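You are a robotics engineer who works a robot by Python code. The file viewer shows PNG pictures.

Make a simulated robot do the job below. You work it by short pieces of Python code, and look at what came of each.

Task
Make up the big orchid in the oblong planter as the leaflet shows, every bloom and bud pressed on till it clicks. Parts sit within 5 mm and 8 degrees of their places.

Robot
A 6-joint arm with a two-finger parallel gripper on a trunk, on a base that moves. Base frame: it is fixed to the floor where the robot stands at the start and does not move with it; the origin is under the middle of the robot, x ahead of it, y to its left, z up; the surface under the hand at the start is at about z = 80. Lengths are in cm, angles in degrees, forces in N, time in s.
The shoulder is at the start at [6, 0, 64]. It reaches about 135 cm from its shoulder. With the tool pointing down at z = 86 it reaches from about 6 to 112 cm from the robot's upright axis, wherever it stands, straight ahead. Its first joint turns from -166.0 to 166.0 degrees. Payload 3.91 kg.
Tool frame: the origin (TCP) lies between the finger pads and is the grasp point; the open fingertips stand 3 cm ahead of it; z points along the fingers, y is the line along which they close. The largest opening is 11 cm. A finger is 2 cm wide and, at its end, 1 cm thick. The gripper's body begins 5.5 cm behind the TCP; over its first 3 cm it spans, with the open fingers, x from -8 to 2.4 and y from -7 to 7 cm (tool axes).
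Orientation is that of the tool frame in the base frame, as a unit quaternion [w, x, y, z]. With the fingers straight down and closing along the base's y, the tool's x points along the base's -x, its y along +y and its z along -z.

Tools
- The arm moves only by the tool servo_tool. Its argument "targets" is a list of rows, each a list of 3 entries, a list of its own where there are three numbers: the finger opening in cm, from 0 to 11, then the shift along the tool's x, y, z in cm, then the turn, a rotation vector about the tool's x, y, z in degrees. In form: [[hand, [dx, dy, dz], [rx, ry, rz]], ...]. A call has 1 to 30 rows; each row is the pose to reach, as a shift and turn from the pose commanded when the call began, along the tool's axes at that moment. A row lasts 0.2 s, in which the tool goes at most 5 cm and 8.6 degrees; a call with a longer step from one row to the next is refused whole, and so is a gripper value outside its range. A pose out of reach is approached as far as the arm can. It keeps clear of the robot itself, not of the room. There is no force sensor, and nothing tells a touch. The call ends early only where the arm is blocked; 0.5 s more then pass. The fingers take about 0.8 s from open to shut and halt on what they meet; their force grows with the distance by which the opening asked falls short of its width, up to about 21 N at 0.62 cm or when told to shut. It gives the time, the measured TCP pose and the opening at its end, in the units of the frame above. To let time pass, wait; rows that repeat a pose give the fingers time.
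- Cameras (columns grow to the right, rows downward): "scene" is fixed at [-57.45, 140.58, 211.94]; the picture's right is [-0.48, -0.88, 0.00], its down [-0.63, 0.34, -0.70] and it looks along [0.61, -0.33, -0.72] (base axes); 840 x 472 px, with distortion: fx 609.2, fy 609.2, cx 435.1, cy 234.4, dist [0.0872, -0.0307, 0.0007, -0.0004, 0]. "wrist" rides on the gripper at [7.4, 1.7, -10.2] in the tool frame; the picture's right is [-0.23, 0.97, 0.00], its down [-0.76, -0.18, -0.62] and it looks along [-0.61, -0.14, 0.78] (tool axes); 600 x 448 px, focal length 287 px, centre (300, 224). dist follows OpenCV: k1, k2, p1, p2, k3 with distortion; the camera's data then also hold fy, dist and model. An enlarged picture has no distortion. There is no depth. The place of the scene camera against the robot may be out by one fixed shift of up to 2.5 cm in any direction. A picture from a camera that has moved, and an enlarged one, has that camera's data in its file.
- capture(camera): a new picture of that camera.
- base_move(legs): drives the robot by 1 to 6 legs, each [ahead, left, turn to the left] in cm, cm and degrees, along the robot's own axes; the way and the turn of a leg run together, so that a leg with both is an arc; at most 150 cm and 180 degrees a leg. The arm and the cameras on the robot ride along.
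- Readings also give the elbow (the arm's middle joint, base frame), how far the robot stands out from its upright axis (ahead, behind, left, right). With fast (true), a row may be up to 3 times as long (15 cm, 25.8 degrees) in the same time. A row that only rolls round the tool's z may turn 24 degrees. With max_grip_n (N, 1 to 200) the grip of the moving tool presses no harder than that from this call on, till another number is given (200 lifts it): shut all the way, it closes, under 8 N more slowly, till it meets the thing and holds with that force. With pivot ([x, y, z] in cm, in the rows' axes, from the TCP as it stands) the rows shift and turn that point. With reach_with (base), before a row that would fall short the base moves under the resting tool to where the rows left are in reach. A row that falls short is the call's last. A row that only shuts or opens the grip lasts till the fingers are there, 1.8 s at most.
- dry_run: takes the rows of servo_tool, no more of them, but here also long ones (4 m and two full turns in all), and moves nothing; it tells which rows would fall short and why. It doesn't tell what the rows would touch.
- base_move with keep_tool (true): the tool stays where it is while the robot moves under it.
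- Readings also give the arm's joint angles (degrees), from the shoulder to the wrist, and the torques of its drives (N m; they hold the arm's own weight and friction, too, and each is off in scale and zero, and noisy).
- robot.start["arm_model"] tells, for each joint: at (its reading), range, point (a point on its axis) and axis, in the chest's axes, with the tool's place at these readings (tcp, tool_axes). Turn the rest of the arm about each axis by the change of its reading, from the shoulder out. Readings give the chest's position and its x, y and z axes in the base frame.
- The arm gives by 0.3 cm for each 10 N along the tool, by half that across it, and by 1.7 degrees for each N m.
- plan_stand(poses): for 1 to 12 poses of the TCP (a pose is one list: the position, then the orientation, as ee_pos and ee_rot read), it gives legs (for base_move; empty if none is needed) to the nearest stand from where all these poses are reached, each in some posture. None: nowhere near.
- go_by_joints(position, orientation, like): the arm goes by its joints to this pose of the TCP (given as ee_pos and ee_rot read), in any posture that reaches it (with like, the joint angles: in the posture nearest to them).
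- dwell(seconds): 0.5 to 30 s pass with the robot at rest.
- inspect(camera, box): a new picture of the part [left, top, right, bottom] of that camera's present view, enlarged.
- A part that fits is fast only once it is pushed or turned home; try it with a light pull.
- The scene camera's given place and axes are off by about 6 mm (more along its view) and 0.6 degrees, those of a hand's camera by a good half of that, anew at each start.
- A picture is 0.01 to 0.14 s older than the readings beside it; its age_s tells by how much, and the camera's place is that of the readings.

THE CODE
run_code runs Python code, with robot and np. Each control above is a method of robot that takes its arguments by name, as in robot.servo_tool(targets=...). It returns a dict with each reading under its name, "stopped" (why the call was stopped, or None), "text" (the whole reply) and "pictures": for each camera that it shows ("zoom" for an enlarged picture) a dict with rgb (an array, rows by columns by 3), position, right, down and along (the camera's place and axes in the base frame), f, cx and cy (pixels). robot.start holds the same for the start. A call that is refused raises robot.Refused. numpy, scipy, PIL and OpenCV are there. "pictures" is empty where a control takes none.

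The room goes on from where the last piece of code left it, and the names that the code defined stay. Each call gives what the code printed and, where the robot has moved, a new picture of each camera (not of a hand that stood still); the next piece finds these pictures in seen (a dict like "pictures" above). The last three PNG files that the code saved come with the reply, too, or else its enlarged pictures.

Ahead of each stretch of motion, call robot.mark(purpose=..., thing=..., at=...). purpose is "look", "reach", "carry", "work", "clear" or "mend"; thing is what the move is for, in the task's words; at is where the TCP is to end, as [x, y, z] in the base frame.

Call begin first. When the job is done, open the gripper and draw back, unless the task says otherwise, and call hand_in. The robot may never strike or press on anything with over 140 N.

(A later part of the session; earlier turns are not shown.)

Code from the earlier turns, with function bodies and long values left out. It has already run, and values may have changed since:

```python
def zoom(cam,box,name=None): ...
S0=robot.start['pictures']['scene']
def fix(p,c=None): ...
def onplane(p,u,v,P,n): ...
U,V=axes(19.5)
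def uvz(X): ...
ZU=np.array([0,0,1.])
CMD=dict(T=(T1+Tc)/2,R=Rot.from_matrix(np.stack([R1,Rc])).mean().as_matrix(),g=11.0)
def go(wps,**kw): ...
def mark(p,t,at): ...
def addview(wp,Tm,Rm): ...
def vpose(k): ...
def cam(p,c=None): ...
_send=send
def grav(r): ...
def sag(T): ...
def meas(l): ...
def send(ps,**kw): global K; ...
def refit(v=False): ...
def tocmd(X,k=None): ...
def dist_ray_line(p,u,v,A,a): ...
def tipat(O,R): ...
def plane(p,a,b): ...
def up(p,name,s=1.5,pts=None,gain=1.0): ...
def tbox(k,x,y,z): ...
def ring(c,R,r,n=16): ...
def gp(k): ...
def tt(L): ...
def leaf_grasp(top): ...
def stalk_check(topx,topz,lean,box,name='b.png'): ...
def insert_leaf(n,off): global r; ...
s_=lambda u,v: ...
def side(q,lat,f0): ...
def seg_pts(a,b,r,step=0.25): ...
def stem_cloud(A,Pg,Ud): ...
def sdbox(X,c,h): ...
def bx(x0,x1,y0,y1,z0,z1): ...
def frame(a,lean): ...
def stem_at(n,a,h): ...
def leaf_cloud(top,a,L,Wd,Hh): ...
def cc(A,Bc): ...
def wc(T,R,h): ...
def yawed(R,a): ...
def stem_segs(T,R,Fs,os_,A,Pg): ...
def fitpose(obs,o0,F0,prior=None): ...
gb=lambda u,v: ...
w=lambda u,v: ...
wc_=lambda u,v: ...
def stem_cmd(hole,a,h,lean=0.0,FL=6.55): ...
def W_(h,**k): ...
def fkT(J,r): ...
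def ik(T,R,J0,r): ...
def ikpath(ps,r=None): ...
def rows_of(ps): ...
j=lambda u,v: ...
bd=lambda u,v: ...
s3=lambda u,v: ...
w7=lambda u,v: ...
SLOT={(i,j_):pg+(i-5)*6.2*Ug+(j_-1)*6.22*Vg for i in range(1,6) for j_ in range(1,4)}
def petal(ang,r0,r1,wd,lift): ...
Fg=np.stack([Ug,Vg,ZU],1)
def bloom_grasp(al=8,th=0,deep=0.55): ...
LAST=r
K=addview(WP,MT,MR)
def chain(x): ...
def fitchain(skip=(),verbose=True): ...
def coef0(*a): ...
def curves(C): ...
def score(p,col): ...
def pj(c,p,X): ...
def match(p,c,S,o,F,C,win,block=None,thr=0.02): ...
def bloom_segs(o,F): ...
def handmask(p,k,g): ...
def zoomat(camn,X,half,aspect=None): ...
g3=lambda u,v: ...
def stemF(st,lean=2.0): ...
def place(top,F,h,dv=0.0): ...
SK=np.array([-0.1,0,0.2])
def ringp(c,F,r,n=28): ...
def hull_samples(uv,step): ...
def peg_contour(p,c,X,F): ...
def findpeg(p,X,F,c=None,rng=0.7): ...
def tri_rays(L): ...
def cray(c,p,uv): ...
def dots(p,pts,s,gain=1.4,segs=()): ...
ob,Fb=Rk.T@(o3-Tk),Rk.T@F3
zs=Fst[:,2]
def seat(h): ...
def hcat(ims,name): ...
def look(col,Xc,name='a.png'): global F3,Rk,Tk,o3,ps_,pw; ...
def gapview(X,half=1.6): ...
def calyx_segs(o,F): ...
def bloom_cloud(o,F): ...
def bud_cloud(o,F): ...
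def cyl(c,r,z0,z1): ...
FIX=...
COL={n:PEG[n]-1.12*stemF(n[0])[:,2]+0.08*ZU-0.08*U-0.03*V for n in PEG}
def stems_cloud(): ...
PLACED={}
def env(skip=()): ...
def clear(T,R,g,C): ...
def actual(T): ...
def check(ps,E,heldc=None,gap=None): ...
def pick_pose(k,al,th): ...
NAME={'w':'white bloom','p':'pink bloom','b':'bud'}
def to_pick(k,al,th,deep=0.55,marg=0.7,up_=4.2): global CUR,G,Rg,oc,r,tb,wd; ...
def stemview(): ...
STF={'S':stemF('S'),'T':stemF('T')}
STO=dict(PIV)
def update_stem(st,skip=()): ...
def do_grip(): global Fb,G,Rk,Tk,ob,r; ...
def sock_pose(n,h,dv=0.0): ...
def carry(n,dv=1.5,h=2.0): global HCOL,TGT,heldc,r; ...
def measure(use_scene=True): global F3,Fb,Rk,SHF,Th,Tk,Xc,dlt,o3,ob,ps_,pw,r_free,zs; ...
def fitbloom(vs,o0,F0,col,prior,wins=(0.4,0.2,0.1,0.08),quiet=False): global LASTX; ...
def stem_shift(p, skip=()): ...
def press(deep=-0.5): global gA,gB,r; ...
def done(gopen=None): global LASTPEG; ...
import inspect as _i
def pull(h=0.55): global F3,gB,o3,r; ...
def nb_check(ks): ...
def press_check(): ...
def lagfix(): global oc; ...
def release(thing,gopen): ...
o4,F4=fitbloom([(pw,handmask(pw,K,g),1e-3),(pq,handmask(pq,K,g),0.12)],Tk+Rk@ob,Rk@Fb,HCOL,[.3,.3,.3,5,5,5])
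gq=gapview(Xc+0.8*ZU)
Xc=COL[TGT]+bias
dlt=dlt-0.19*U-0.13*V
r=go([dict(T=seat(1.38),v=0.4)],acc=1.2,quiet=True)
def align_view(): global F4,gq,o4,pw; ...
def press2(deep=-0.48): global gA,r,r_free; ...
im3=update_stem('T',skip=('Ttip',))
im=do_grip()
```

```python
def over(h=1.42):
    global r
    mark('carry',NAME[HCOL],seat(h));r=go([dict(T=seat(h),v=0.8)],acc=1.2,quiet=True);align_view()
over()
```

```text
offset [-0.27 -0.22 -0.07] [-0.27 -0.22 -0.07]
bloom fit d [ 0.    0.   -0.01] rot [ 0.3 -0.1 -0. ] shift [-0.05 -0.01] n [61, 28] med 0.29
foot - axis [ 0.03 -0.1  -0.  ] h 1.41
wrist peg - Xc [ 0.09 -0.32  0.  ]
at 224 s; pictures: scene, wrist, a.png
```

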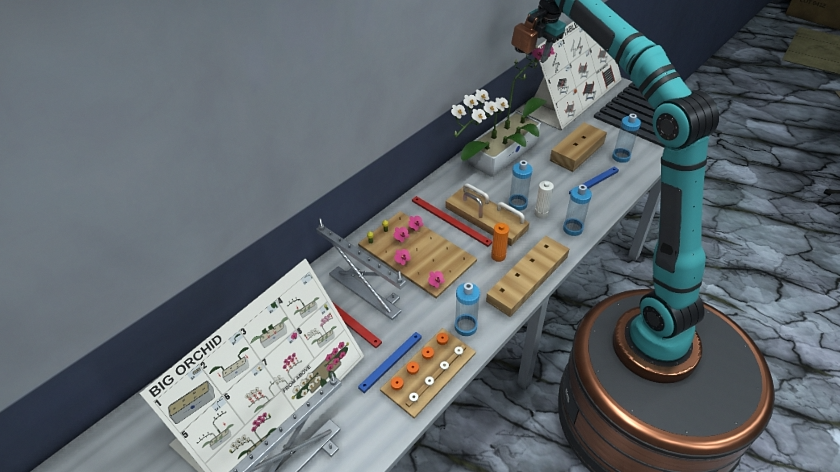

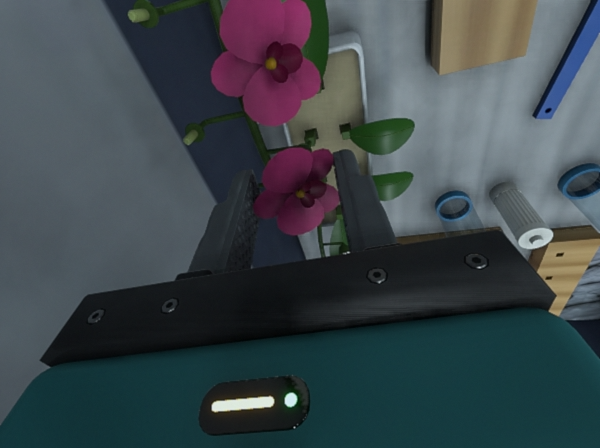

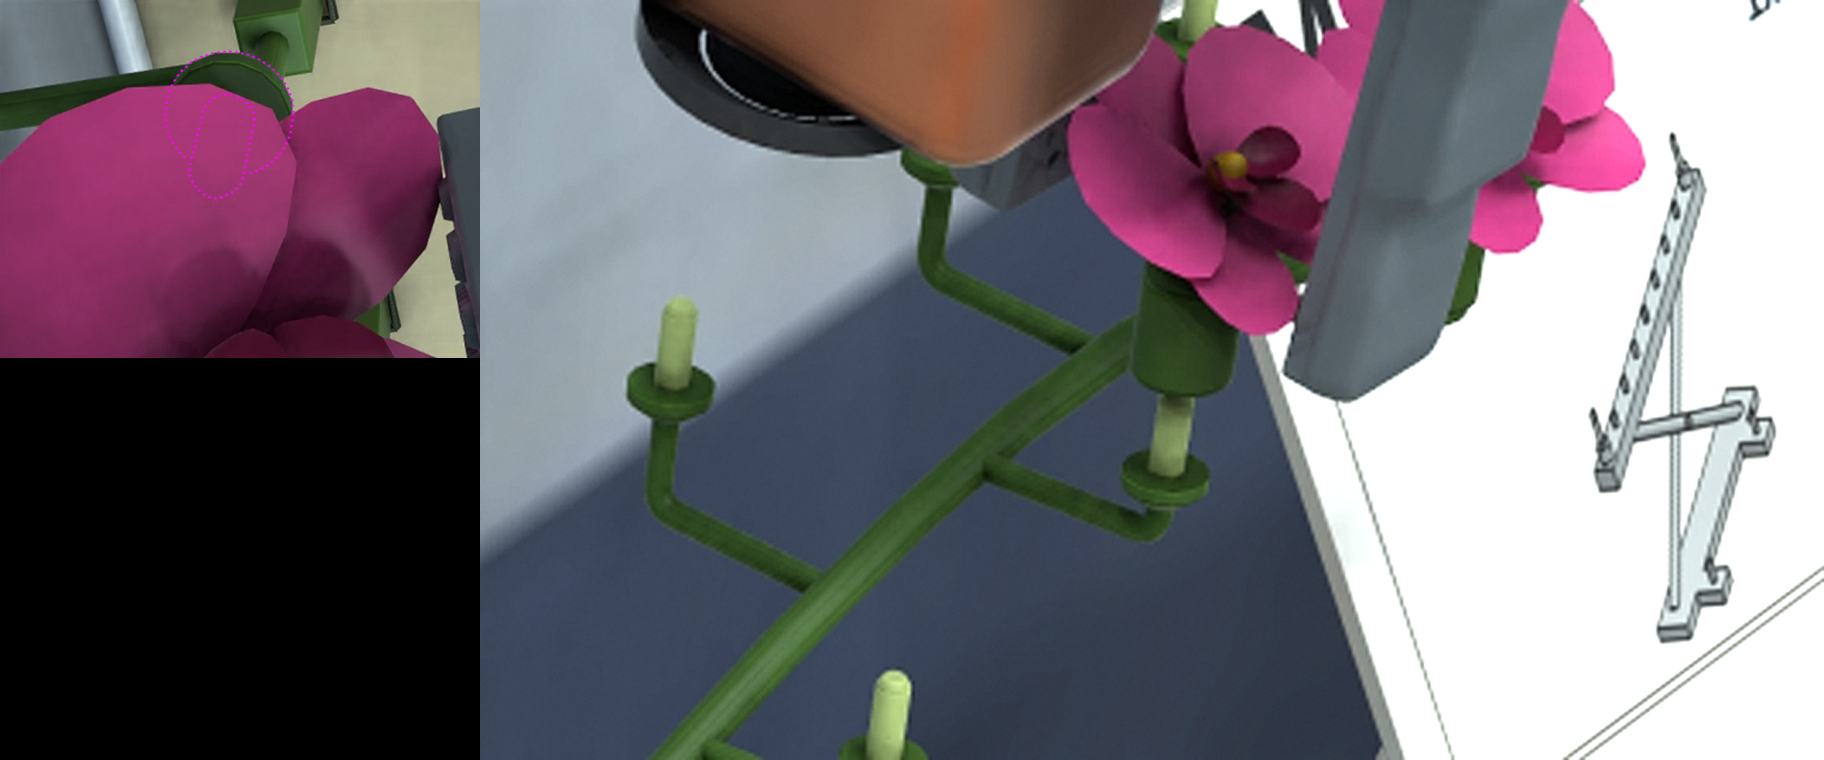

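```python
def pegs_wrist(ns):
    F=STF[TGT[0]];bias=Xc-COL[TGT];ims=[];out=[]
    for n in ns:
        p2=zoomat('wrist',COL[n]+0.5*ZU,1.5);uw,cw=findpeg(p2,COL[n]+bias,F,rng=.45)
        rw=cray(cam(p2),p2,uw);Xz=rw[0]+rw[1]*((COL[n]+bias)[2]-rw[0][2])/rw[1][2]
        print(n,'wrist - (model+bias)',uvz(Xz-COL[n]-bias));ims.append(dots(p2,cw,.8,gain=1.5));out.append(Xz-COL[n]-bias)
    return ims,out
ims,_=pegs_wrist(['Tf2','Tf3'])
p2=zoomat('wrist',Xc+0.5*ZU,1.5);Pc,Nc,ppc,na=peg_contour(p2,cam(p2),Xc,STF['T'])
ims.append(dots(p2,Pc,1.2,gain=2.0))
hcat(ims,'a.png');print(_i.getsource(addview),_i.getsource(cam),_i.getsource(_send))
```

```text
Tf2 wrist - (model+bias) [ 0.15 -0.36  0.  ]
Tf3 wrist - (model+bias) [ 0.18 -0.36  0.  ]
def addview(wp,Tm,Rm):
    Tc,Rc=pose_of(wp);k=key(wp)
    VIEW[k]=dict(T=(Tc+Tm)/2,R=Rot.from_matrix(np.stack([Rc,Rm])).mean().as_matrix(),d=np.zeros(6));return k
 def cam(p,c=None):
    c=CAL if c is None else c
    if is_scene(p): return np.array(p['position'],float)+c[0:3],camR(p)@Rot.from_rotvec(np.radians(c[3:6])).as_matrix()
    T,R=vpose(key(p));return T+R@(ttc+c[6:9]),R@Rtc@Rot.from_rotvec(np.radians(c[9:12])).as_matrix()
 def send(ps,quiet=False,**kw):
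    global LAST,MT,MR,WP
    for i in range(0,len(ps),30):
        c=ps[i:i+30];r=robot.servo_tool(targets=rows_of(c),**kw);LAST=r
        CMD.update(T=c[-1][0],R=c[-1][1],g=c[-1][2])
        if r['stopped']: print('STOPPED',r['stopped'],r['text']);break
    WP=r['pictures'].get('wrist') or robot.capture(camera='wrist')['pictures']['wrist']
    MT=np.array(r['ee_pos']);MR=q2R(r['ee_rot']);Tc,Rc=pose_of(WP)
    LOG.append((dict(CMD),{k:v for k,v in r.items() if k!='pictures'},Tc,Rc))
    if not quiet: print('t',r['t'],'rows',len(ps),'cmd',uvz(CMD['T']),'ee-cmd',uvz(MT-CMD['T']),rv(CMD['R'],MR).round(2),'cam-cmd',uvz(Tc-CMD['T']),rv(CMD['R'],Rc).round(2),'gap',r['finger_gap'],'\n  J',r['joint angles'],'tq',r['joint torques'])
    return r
at 224 s; pictures: a.png
```

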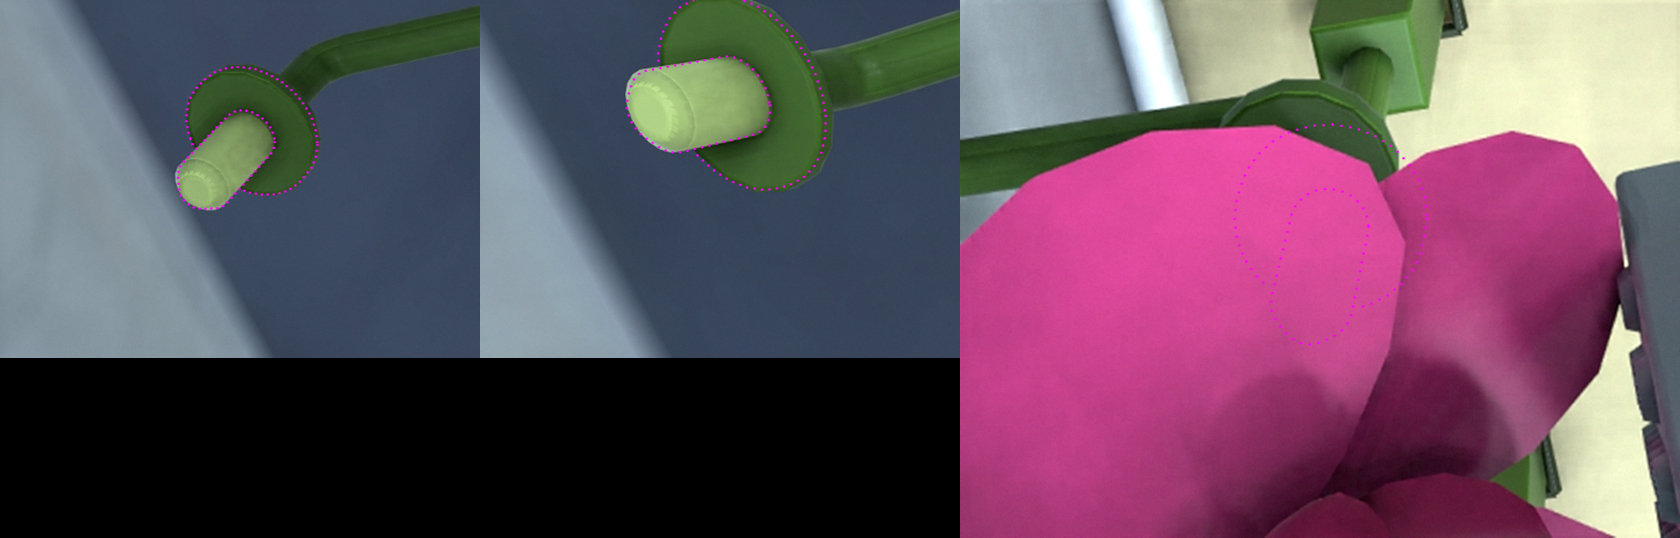

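```python
def align2(nbs=(),use_scene=True):
    # socket against peg, both seen in the same two pictures
    global ERR,HH,gq,o4,F4,XA
    n=TGT;F=STF[n[0]];Tk,Rk=vpose(K);g=LAST['finger_gap']
    pw=zoomat('wrist',Tk+Rk@ob+1.5*ZU-1*V,4.2);pq=zoomat('scene',COL[n]+2.0*ZU,4.0)
    o4,F4=fitbloom([(pw,handmask(pw,K,g),1e-3),(pq,handmask(pq,K,g),0.25)],Tk+Rk@ob,Rk@Fb,HCOL,[.1,.1,.1,2,2,2])
    cs=cam(pq);sh=cs[1][:,:2]@LASTX[8:10];csh=(cs[0]-sh,cs[1]);foot=o4+F4@SK
    ims,offs=pegs_wrist(nbs);guess=Xc+(np.mean(offs,0) if offs else 0)
    p2=zoomat('wrist',guess+0.5*ZU,1.5);uw,cw=findpeg(p2,guess,F,rng=.15 if offs else .4);rw=cray(cam(p2),p2,uw)
    us,cs_=findpeg(pq,COL[n],F,rng=.3);X,res=tri_rays([(*rw,4),(*cray(csh,pq,us),1)])
    Xz=rw[0]+rw[1]*(COL[n][2]-sh[2]-rw[0][2])/rw[1][2]
    def er(X): h=(foot-X)@F[:,2];return foot-X-h*F[:,2],h
    for nm,x in(('stereo',X),('wrist+height',Xz),('neighbours',guess)): print(nm,uvz(er(x)[0]),'h',round(er(x)[1],2),res if nm=='stereo' else '')
    XA=X if use_scene and res[1]<.1 and abs(X[2]-Xz[2])<.25 else Xz;ERR,HH=er(XA)
    hcat([dots(p2,cw,.8,gain=1.5)]+ims[:1]+[dots(pq,cs_,1.0,gain=1.6,segs=bloom_segs(o4+sh,F4))],'a.png')
align2(['Tf2','Tf3'])
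```

```text
bloom fit d [ 0.    0.   -0.01] rot [ 0.3 -0.1  0. ] shift [-0.05 -0.01] n [61, 28] med 0.29
Tf2 wrist - (model+bias) [ 0.15 -0.36  0.  ]
Tf3 wrist - (model+bias) [ 0.18 -0.36  0.  ]
stereo [-0.08  0.16  0.01] h 1.48 [0.0, 0.0]
wrist+height [-0.07  0.2   0.01] h 1.41 
neighbours [-0.14  0.26  0.01] h 1.4
at 224 s; pictures: a.png
```

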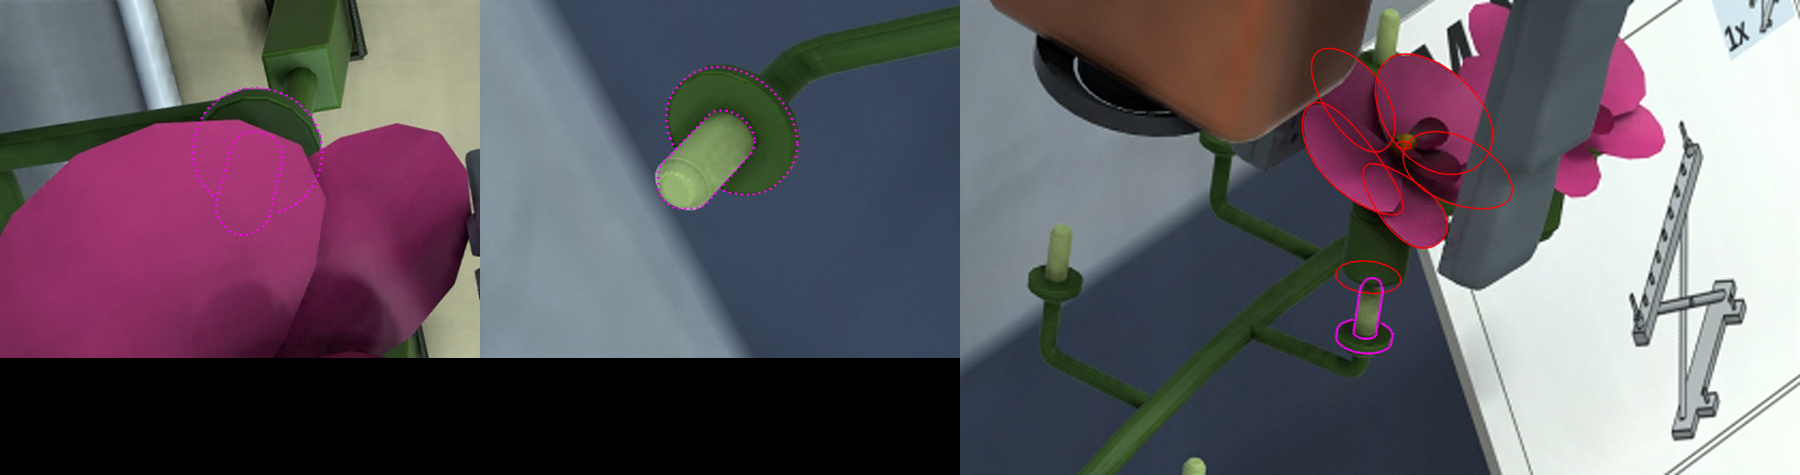

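```python
def nudge(nbs,h=1.32,**kw):
    global dlt,r,Xc
    hc=float((CMD['T']-seat(0))@zs);dlt=dlt-ERR-(HH-hc)*zs*0.7;Xc=XA
    r=go([dict(T=seat(h),v=0.4)],acc=1.2,quiet=True);align2(nbs,**kw)
nudge(['Tf2','Tf3'])
```

```text
bloom fit d [ 0.    0.   -0.01] rot [ 0.  -0.1 -0. ] shift [ 0.11 -0.12] n [62, 26] med 0.29
Tf2 wrist - (model+bias) [0.07 0.15 0.  ]
Tf3 wrist - (model+bias) [0.07 0.15 0.  ]
stereo [0.   0.01 0.  ] h 1.35 [0.0, 0.0]
wrist+height [0.01 0.03 0.  ] h 1.31 
neighbours [-0.05  0.1   0.  ] h 1.3
at 225 s; pictures: scene, wrist, a.png
```

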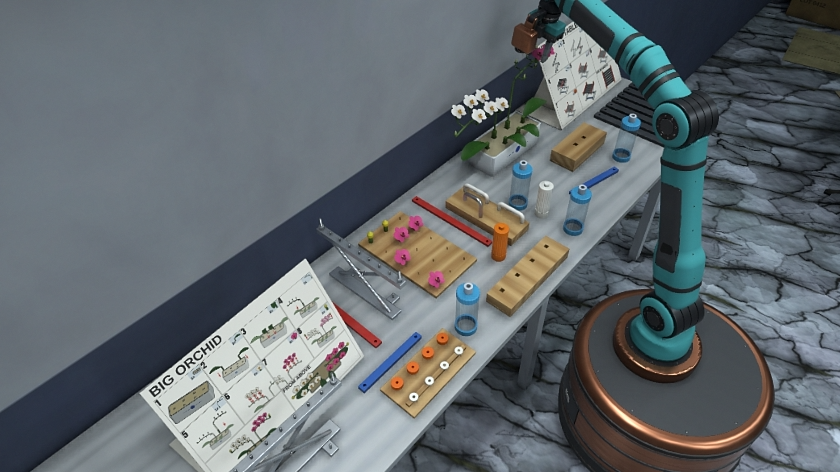

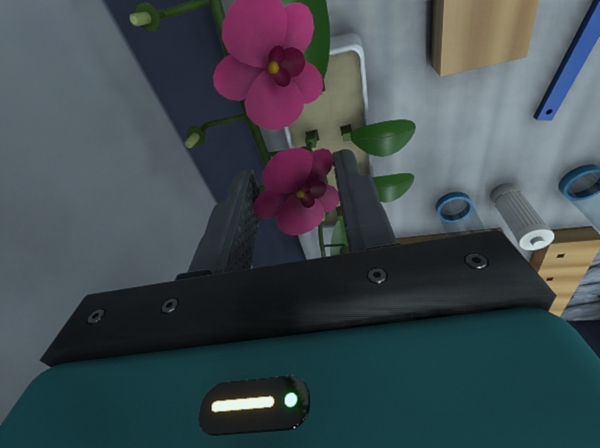

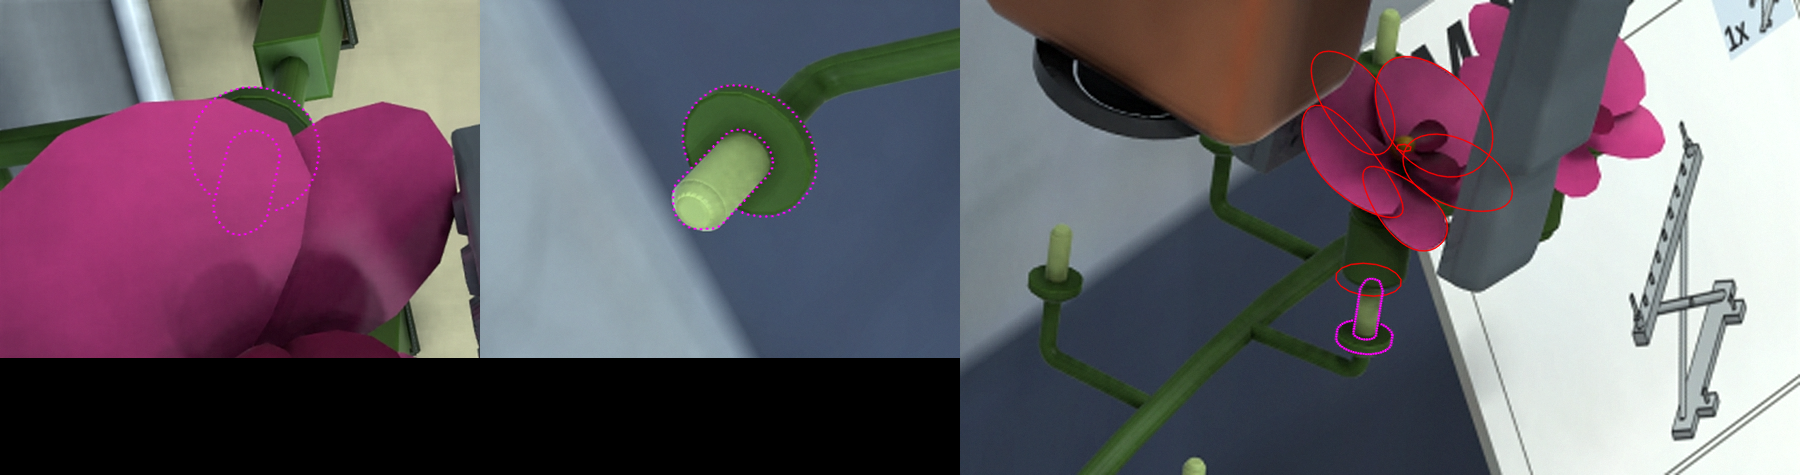

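```python
Xc=XA
if press2(): pull(0.5)
```

```text
engaged [-0.6  0.9  0.3] [-0.31 -0.1  -0.21]
pressed [-2.7 -2.8  9.5] give 0.62
pull [ 1.3 -1.2 -0. ]
pegs moved [('Tb1', [0.13, -0.38]), ('Tf1', [0.12, -0.41]), ('Tf2', [-0.66, 0.57]), ('Tf3', [0.34, 0.64]), ('Ttip', [0.49, -0.31])]
bloom fit d [ 0.01  0.02 -0.03] rot [ 0.2 -0.3  0.3] shift [] n [64] med 0.32
bloom vs stem [ 0.4 -0.2  0.1] foot moved [-0.11 -0.04  0.5 ]
at 228 s; pictures: scene, wrist, b.png
```

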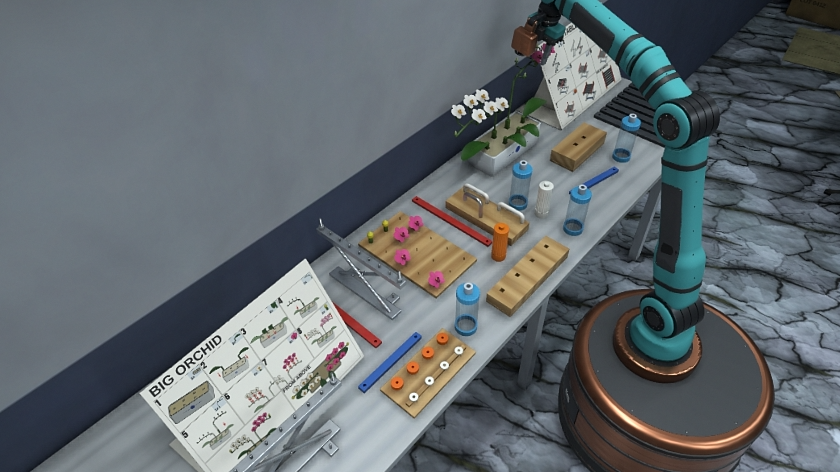

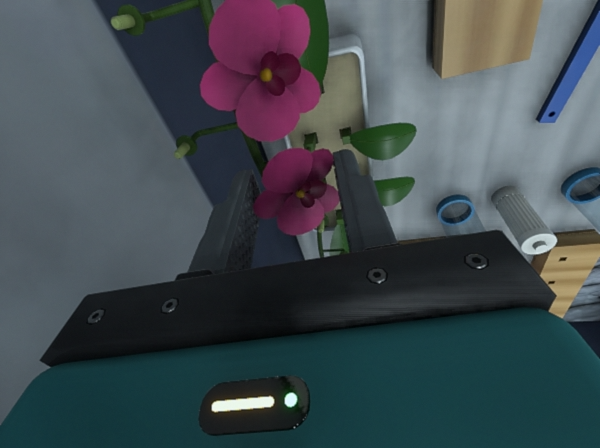

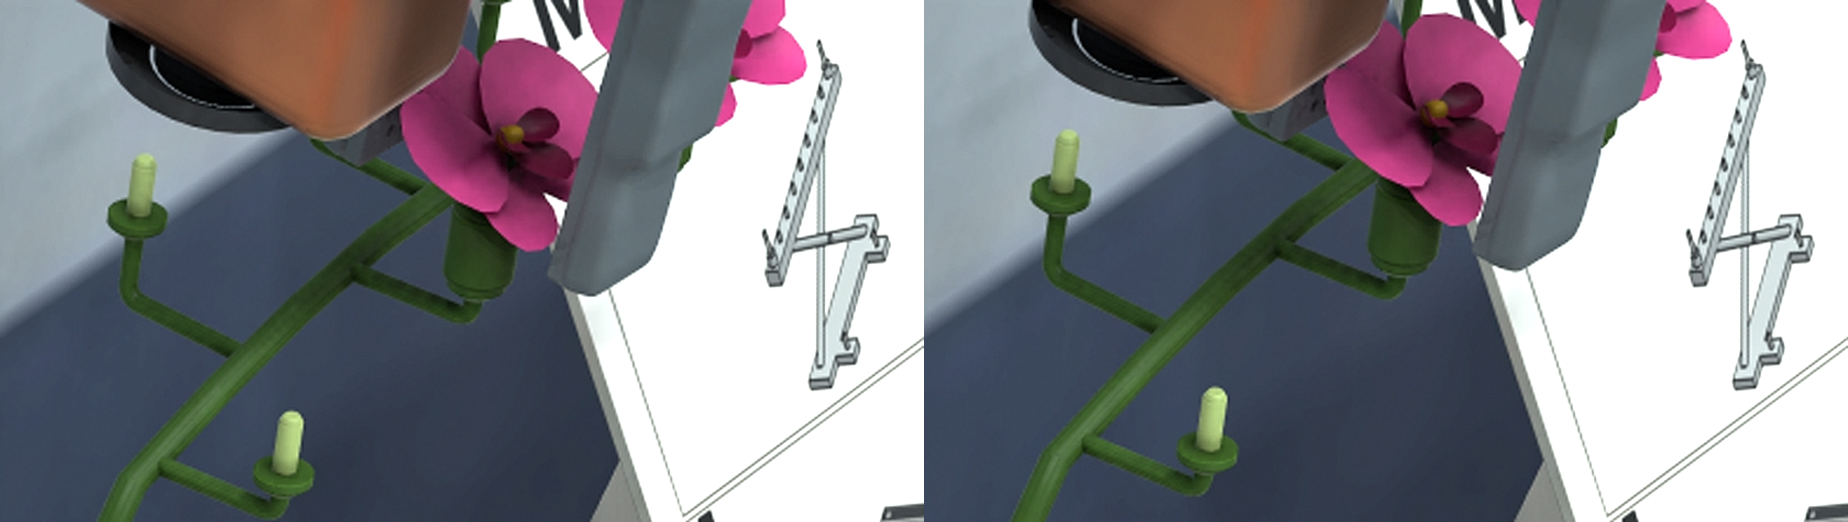

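```python
tb_,Rb_,wd_=bloom_grasp(8,5,0.55);c_=clear(SLOT[(1,3)]+Fg@tb_,Fg@Rb_,wd_+.7,env([(1,3)]));print('at grasp',c_)
print('blue bottle near the tray',uvz(onplane(fix(S0),[466,327],80.2)) if True else '')
assert min(c_.values())>0.8
done(4.9)
im,Fo=to_pick((1,3),8,5)
im3=update_stem('T',skip=('Ttip',))
hcat([im,im3],'a.png')
```

```text
at grasp {'finger': 6.6, 'body': 4.52, 'gopro': 1.53, 'cam': 8.21}
Traceback (most recent call last):
  File "code141", line 2, in <module>
    print('blue bottle near the tray',uvz(onplane(fix(S0),[466,327],80.2)) if True else '')
                                          ~~~~~~~^^^^^^^^^^^^^^^^^^^^^^^^
TypeError: onplane() missing 2 required positional arguments: 'P' and 'n'
at 228 s; pictures: none, as the robot has not moved
```

```python
o_,d_=cray(cam(S0),S0,np.array([466.,327.])) if 'dist' not in S0 else (None,None)
pz=zoom('scene',[440,275,500,340]);cz=cam(pz)
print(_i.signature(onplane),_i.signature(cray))
c=cam(S0);x=np.array([(466-435.1)/609.2,(327-234.4)/609.2,1]);d=c[1]@x;B=c[0]+d*(80.2-c[0][2])/d[2];print('bottle foot',uvz(B))
near=FIX[np.linalg.norm(FIX[:,:2]-B[:2],axis=1)<3];print(len(near),near[:,2].max() if len(near) else None)
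C=seg_pts(B,B+16.5*ZU,3.4);print(clear(SLOT[(1,3)]+Fg@tb_,Fg@Rb_,wd_+.7,C))
```

```text
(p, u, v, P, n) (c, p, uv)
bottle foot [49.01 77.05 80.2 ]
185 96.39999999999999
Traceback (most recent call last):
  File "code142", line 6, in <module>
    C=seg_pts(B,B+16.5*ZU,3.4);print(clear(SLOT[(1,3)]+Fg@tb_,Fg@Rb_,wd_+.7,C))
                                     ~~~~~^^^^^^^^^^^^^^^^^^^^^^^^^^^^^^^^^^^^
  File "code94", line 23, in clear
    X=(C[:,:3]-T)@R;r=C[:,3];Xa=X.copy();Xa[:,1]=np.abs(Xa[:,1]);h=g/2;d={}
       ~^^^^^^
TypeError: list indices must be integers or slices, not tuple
at 228 s; pictures: 635_zoom.png
```

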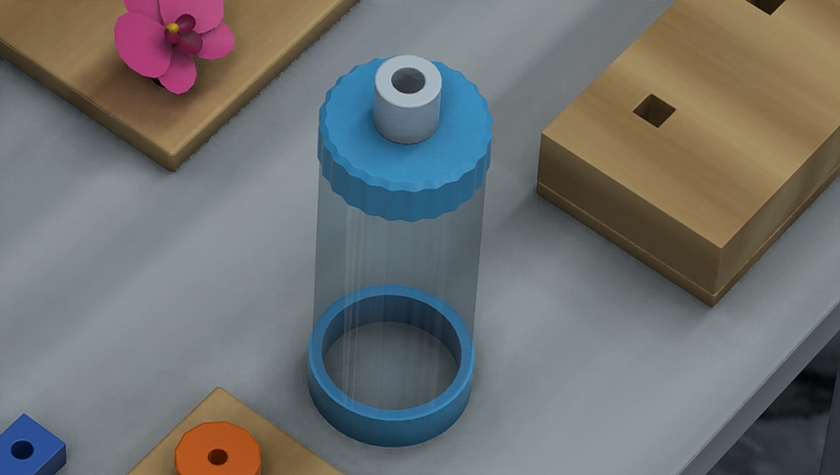

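```python
done(4.9)
im,Fo=to_pick((1,3),8,5)
im3=update_stem('T',skip=('Ttip',))
hcat([im,im3],'a.png')
```

```text
upright shift 0.21
clearance {'finger': (0.8, 21), 'body': (4.44, 21), 'gopro': (1.53, 21), 'cam': (9.75, 21), 'wall': (np.float64(8.1), 0)} rows 22
t 234.6 rows 22 cmd [63.28 71.91 88.38] ee-cmd [ 0.06 -0.05 -0.07] [0.17 0.06 0.26] cam-cmd [ 0.05 -0.07 -0.11] [ 0.05 -0.02  0.3 ] gap 4.91 
  J [-46.8, 7.5, 0.0, 101.3, -2.7, 61.7, -43.2] tq [-0.1, -35.63, -1.01, -21.02, 0.06, -0.58, -0.06]
bloom fit d [ 0.02 -0.01 -0.06] rot [-0.   0.1  0.1] shift [] n [90] med 0.18
bloom cmd frame - expected [-0.13  0.09  0.03]
stem T pitch/roll/yaw [ 0.2 -0.2  0. ] shift [-0.01 -0.02  0.42] {'Tb1': 0.01, 'Tf1': 0.01, 'Tf2': 0.01, 'Tf3': 0.0}
at 235 s; pictures: scene, wrist, a.png
```

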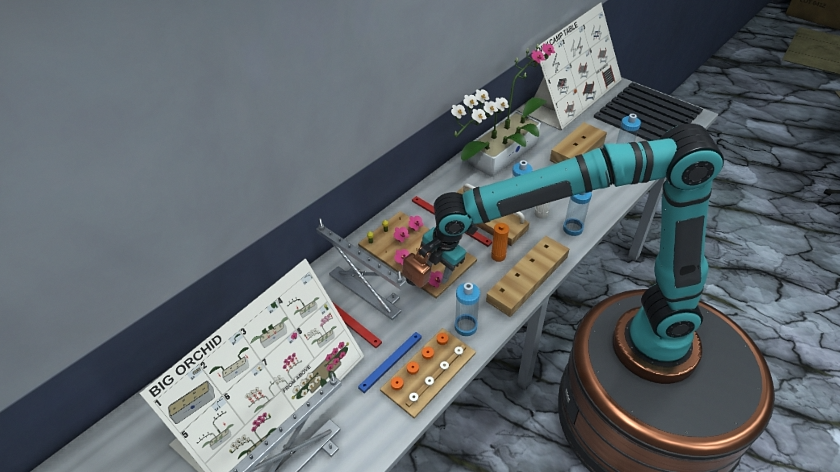

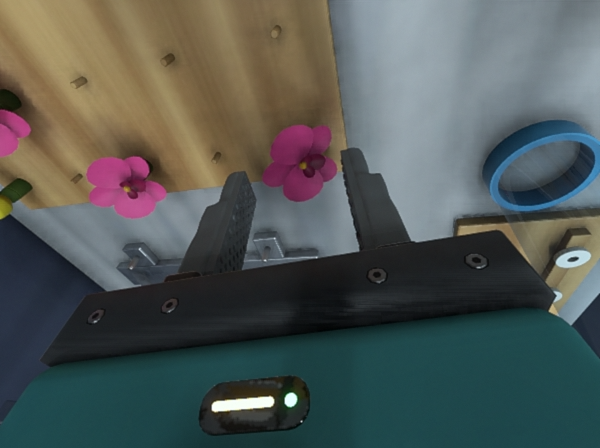

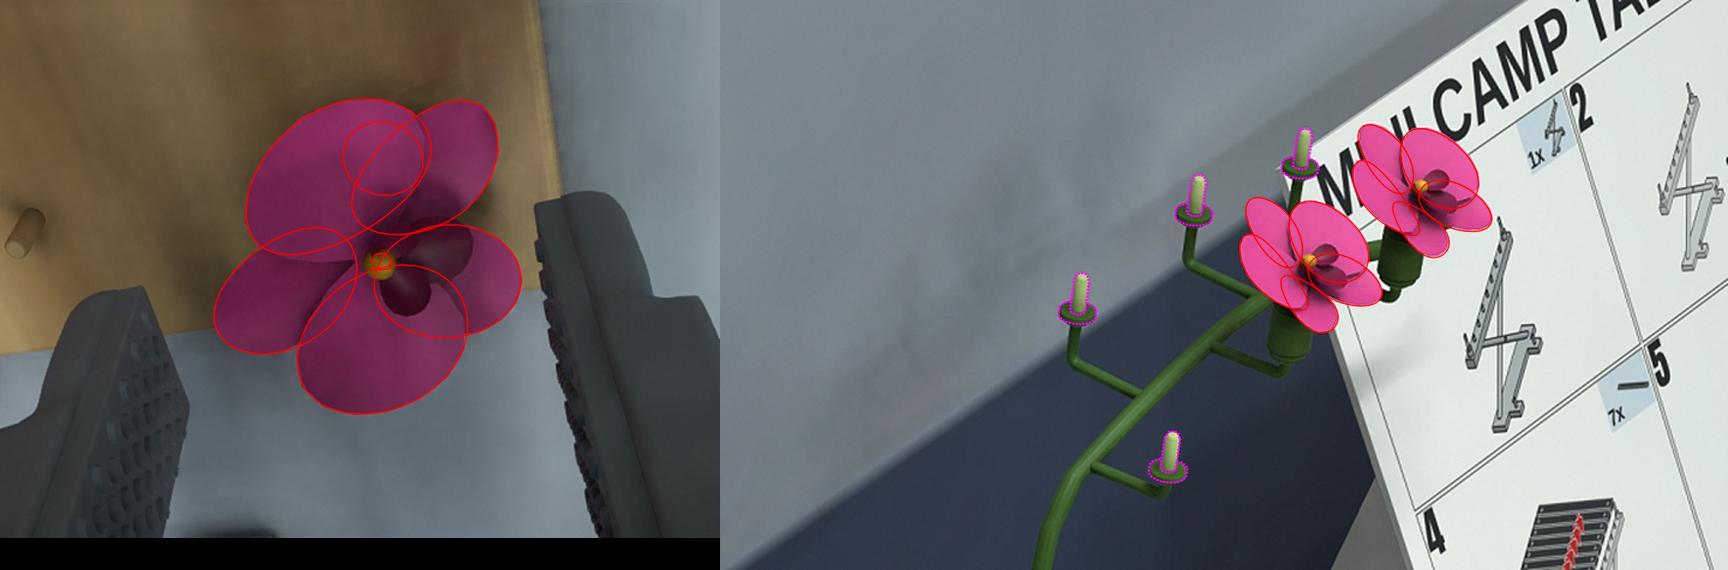

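```python
lagfix()
im=do_grip()
hcat([im],'a.png')
```

```text
lag fix 0.08
t 236.7 rows 4 cmd [63.63 72.26 85.55] ee-cmd [ 0.07 -0.   -0.13] [-0.02  0.19  0.26] cam-cmd [ 0.21 -0.12 -0.14] [-0.03  0.16  0.38] gap 4.21 
  J [-46.8, 8.8, 0.0, 102.8, -2.7, 59.1, -43.0] tq [0.38, -36.83, -0.7, -21.25, 0.09, -0.69, -0.11]
force [-1.1 -0.2 -0.3] expected gap 4.15
bloom fit d [0.18 0.02 0.01] rot [ 1.   2.4 -0.4] shift [] n [63] med 0.32
at 237 s; pictures: scene, wrist, a.png
```

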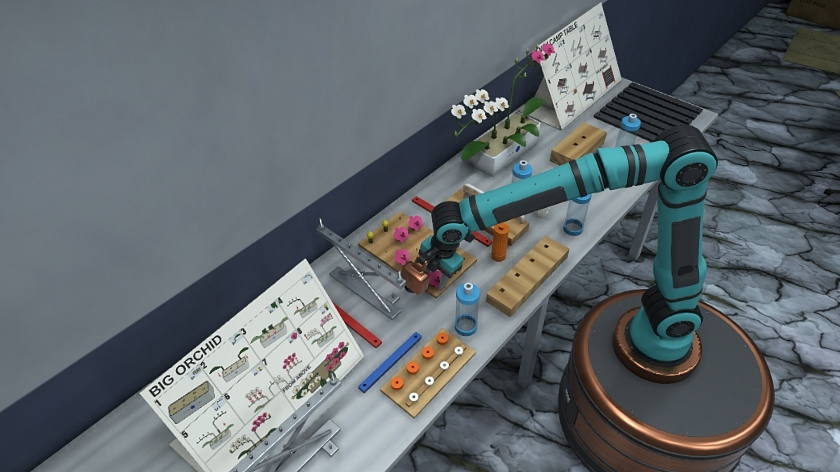

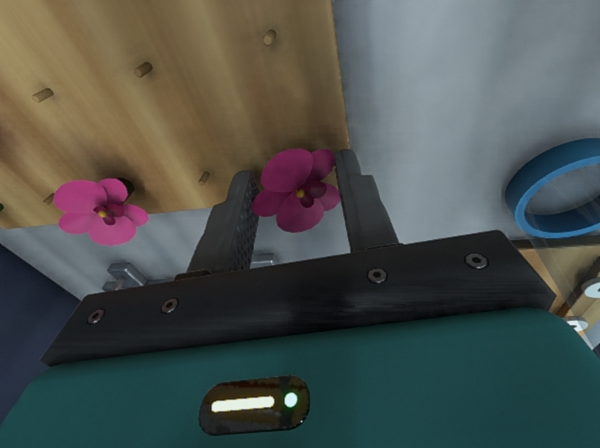

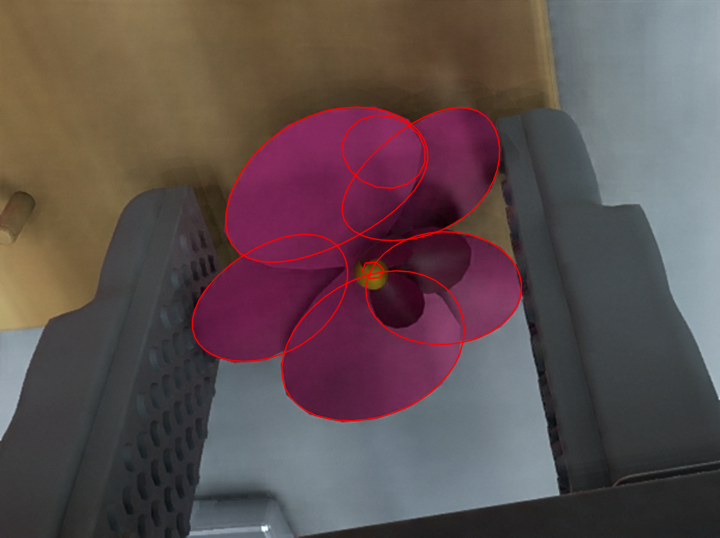

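```python
carry('Tb1');measure();press_check()
```

```text
clearance {'finger': (2.49, 20), 'body': (4.57, 0), 'gopro': (1.33, 0), 'cam': (9.33, 0), 'held': (1.3, 20), 'wall': (np.float64(8.8), 20)} rows 21
t 242.3 rows 22 cmd [ 85.18   7.99 113.34] ee-cmd [-0.18 -0.16 -0.2 ] [-0.07 -0.06  0.29] cam-cmd [-0.16 -0.18 -0.21] [-0.14 -0.15  0.21] gap 4.21 
  J [14.0, 9.0, 0.0, 73.5, 8.6, 88.5, -103.4] tq [0.58, -36.93, -0.59, -21.26, 0.44, -0.41, -0.01]
bloom fit d [-0.   -0.01  0.03] rot [-0.2 -0.3 -0.1] shift [ 0.09 -0.13] n [61, 23] med 0.14
peg model [ 85.23   6.82 106.98] stereo [ 85.21   6.9  106.83] [0.01, 0.02] wrist+height [ 85.19   6.87 106.89] scene peg off [0.6 1.4]
move [-0.11 -1.3  -2.01] misalign [-0.  -0.1 -0.3]
clearance {'finger': (1.58, 5), 'body': (4.69, 5), 'gopro': (9.81, 5), 'cam': (7.77, 5), 'wall': (np.float64(8.8), 0)} rows 6
at 242 s; pictures: scene, wrist, a.png
```

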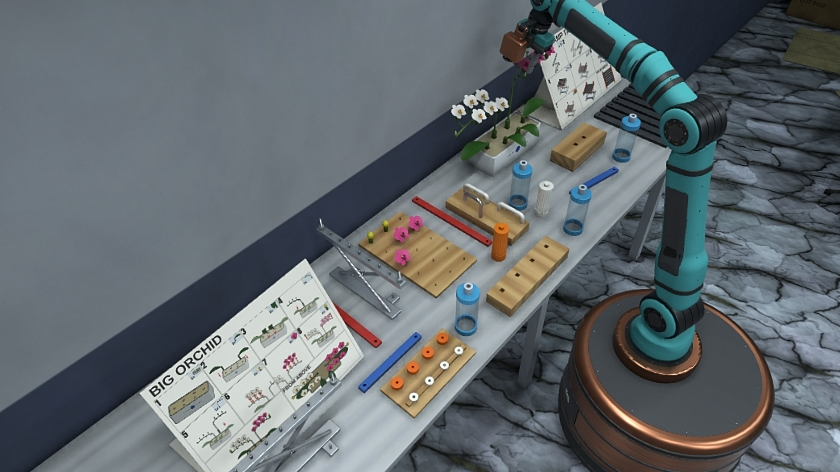

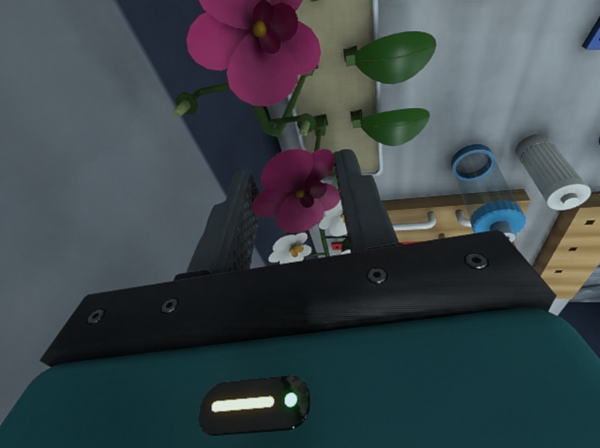

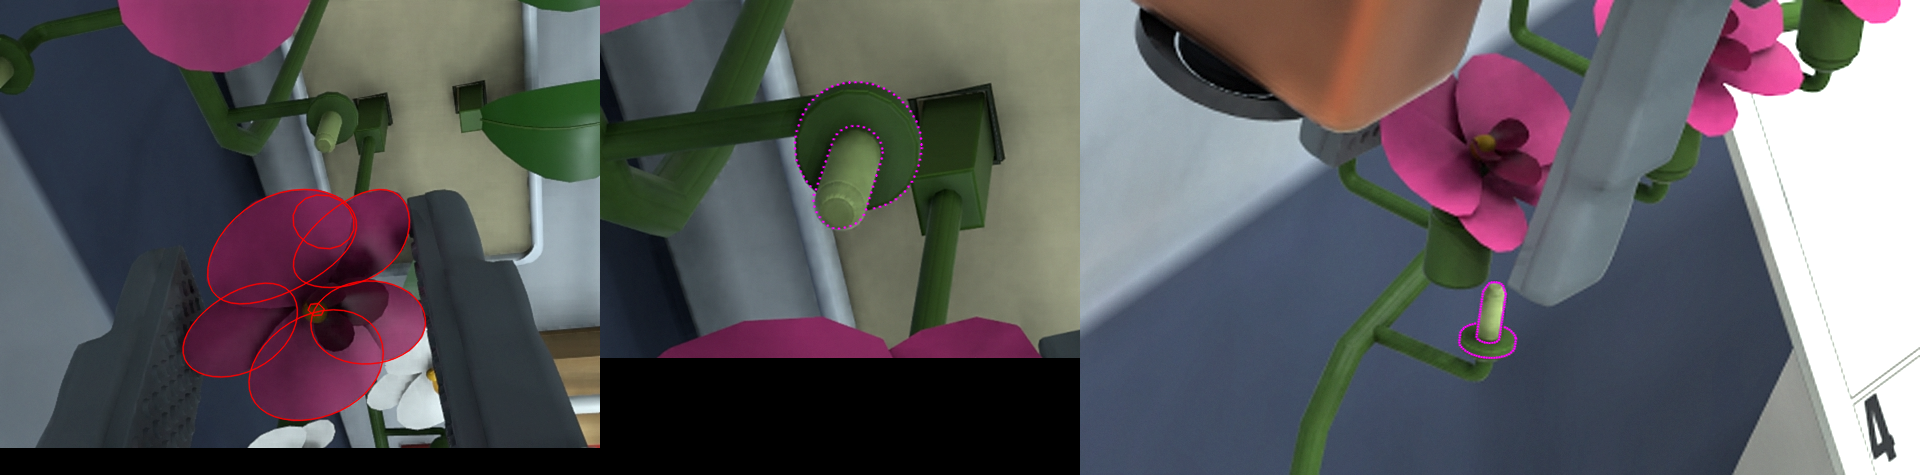

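```python
def over(nbs,h=1.42,pre=(0.03,-0.12),**kw):
    global r,dlt
    dlt=dlt+pre[0]*U+pre[1]*V
    mark('carry',NAME[HCOL],seat(h));r=go([dict(T=seat(h),v=0.8)],acc=1.2,quiet=True);align2(nbs,**kw)
over(['Tf1'])
```

```text
bloom fit d [-0.01 -0.01  0.02] rot [-0.   0.1  0.1] shift [ 0.1  -0.16] n [62, 23] med 0.19
Tf1 wrist - (model+bias) [ 0.08 -0.1   0.  ]
stereo [-0.05  0.02  0.  ] h 1.55 [0.0, 0.0]
wrist+height [-0.03  0.07  0.  ] h 1.46 
neighbours [-0.09  0.12  0.  ] h 1.51
at 243 s; pictures: scene, wrist, a.png
```

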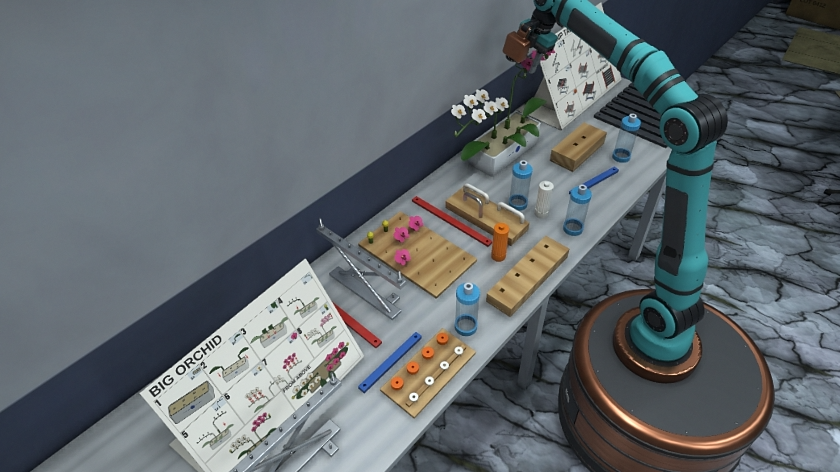

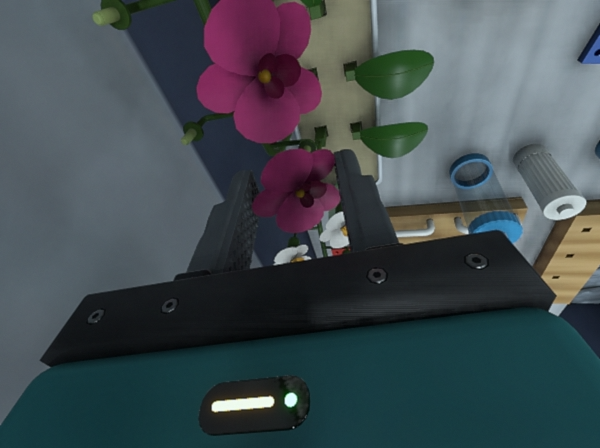

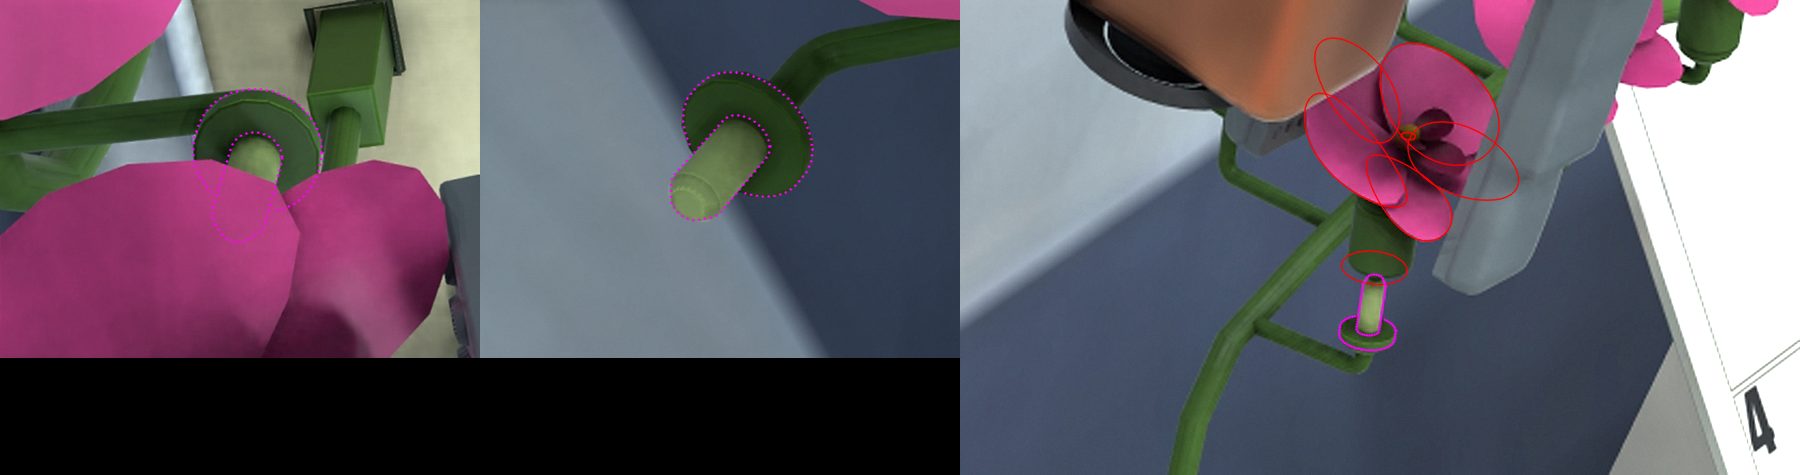

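```python
def trim():
    global dlt,Xc
    hc=float((CMD['T']-seat(0))@zs);dlt=dlt-ERR-(HH-hc)*zs*0.6;Xc=XA
baseA=zoom('scene',[488,112,520,140])
trim();ok=press2(-0.88)
baseB=zoom('scene',[488,112,520,140])
hcat([up(baseA,None,0.7,gain=1.3),up(baseB,None,0.7,gain=1.3),up(gA,None,0.8,gain=2.0)],'a.png')
```

```text
engaged [-0.1 -1.  -0. ] [-0.33 -0.04 -0.07]
pressed [-1.8  0.4 12.4] give 0.49
at 245 s; pictures: scene, wrist, a.png
```

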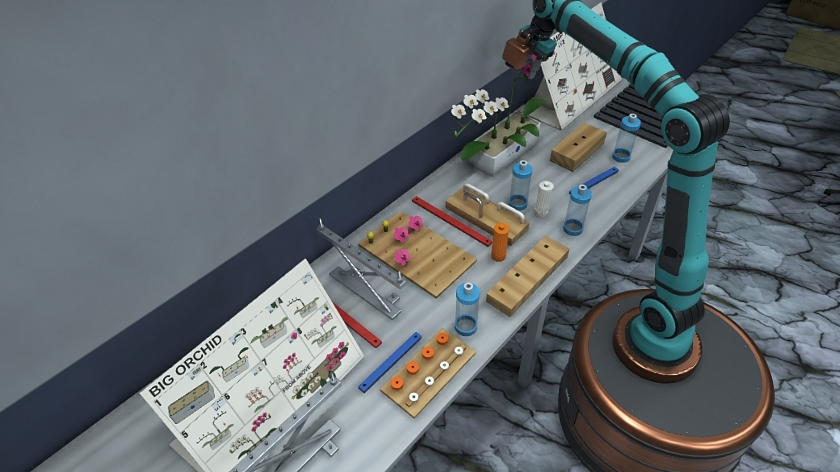

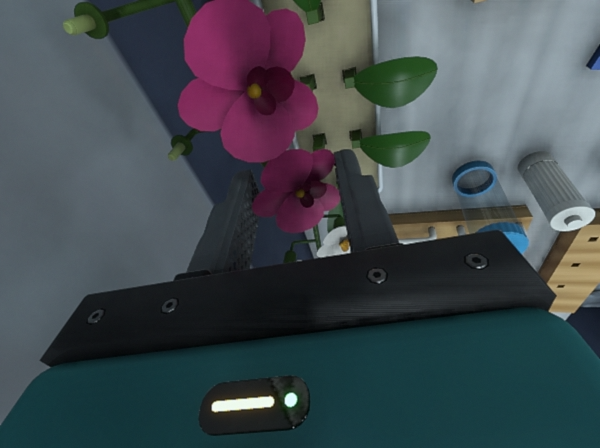

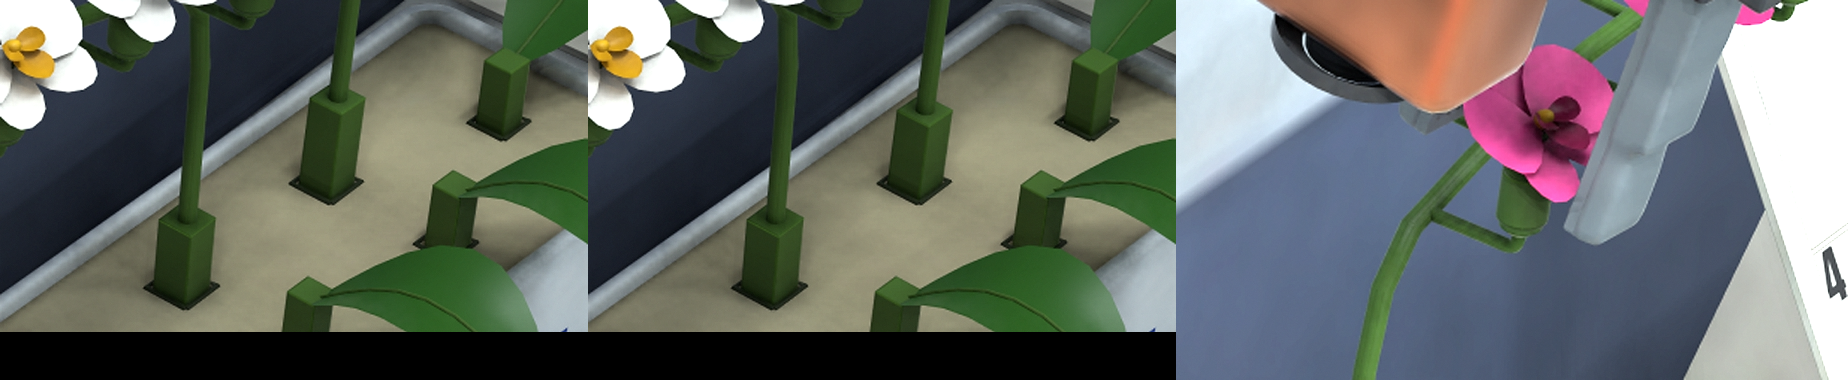

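```python
dz=0.42*zs;dlt=dlt-dz;Xc=Xc-dz;STO['T']=STO['T']-dz
for n in COL:
    if n[0]=='T':
        COL[n]=COL[n]-dz
        if n in PLACED: PLACED[n]=(PLACED[n][0]-dz,PLACED[n][1])
gA=gapview(Xc);pull(0.42)
baseC=zoom('scene',[488,112,520,140]);hcat([up(baseB,None,0.7,gain=1.3),up(baseC,None,0.7,gain=1.3)],'a.png')
```

```text
pull [-1.2 -0.2 -1.9]
pegs moved [('Tf1', [-0.65, 0.63]), ('Tf2', [0.29, 0.36]), ('Tf3', [-0.22, -0.56]), ('Ttip', [0.01, 0.57])]
bloom fit d [-0.01 -0.    0.  ] rot [-0.2 -0.1  0.1] shift [] n [60] med 0.31
bloom vs stem [-0.2 -0.3 -0.2] foot moved [0.03 0.01 0.4 ]
at 247 s; pictures: scene, wrist, b.png, a.png
```

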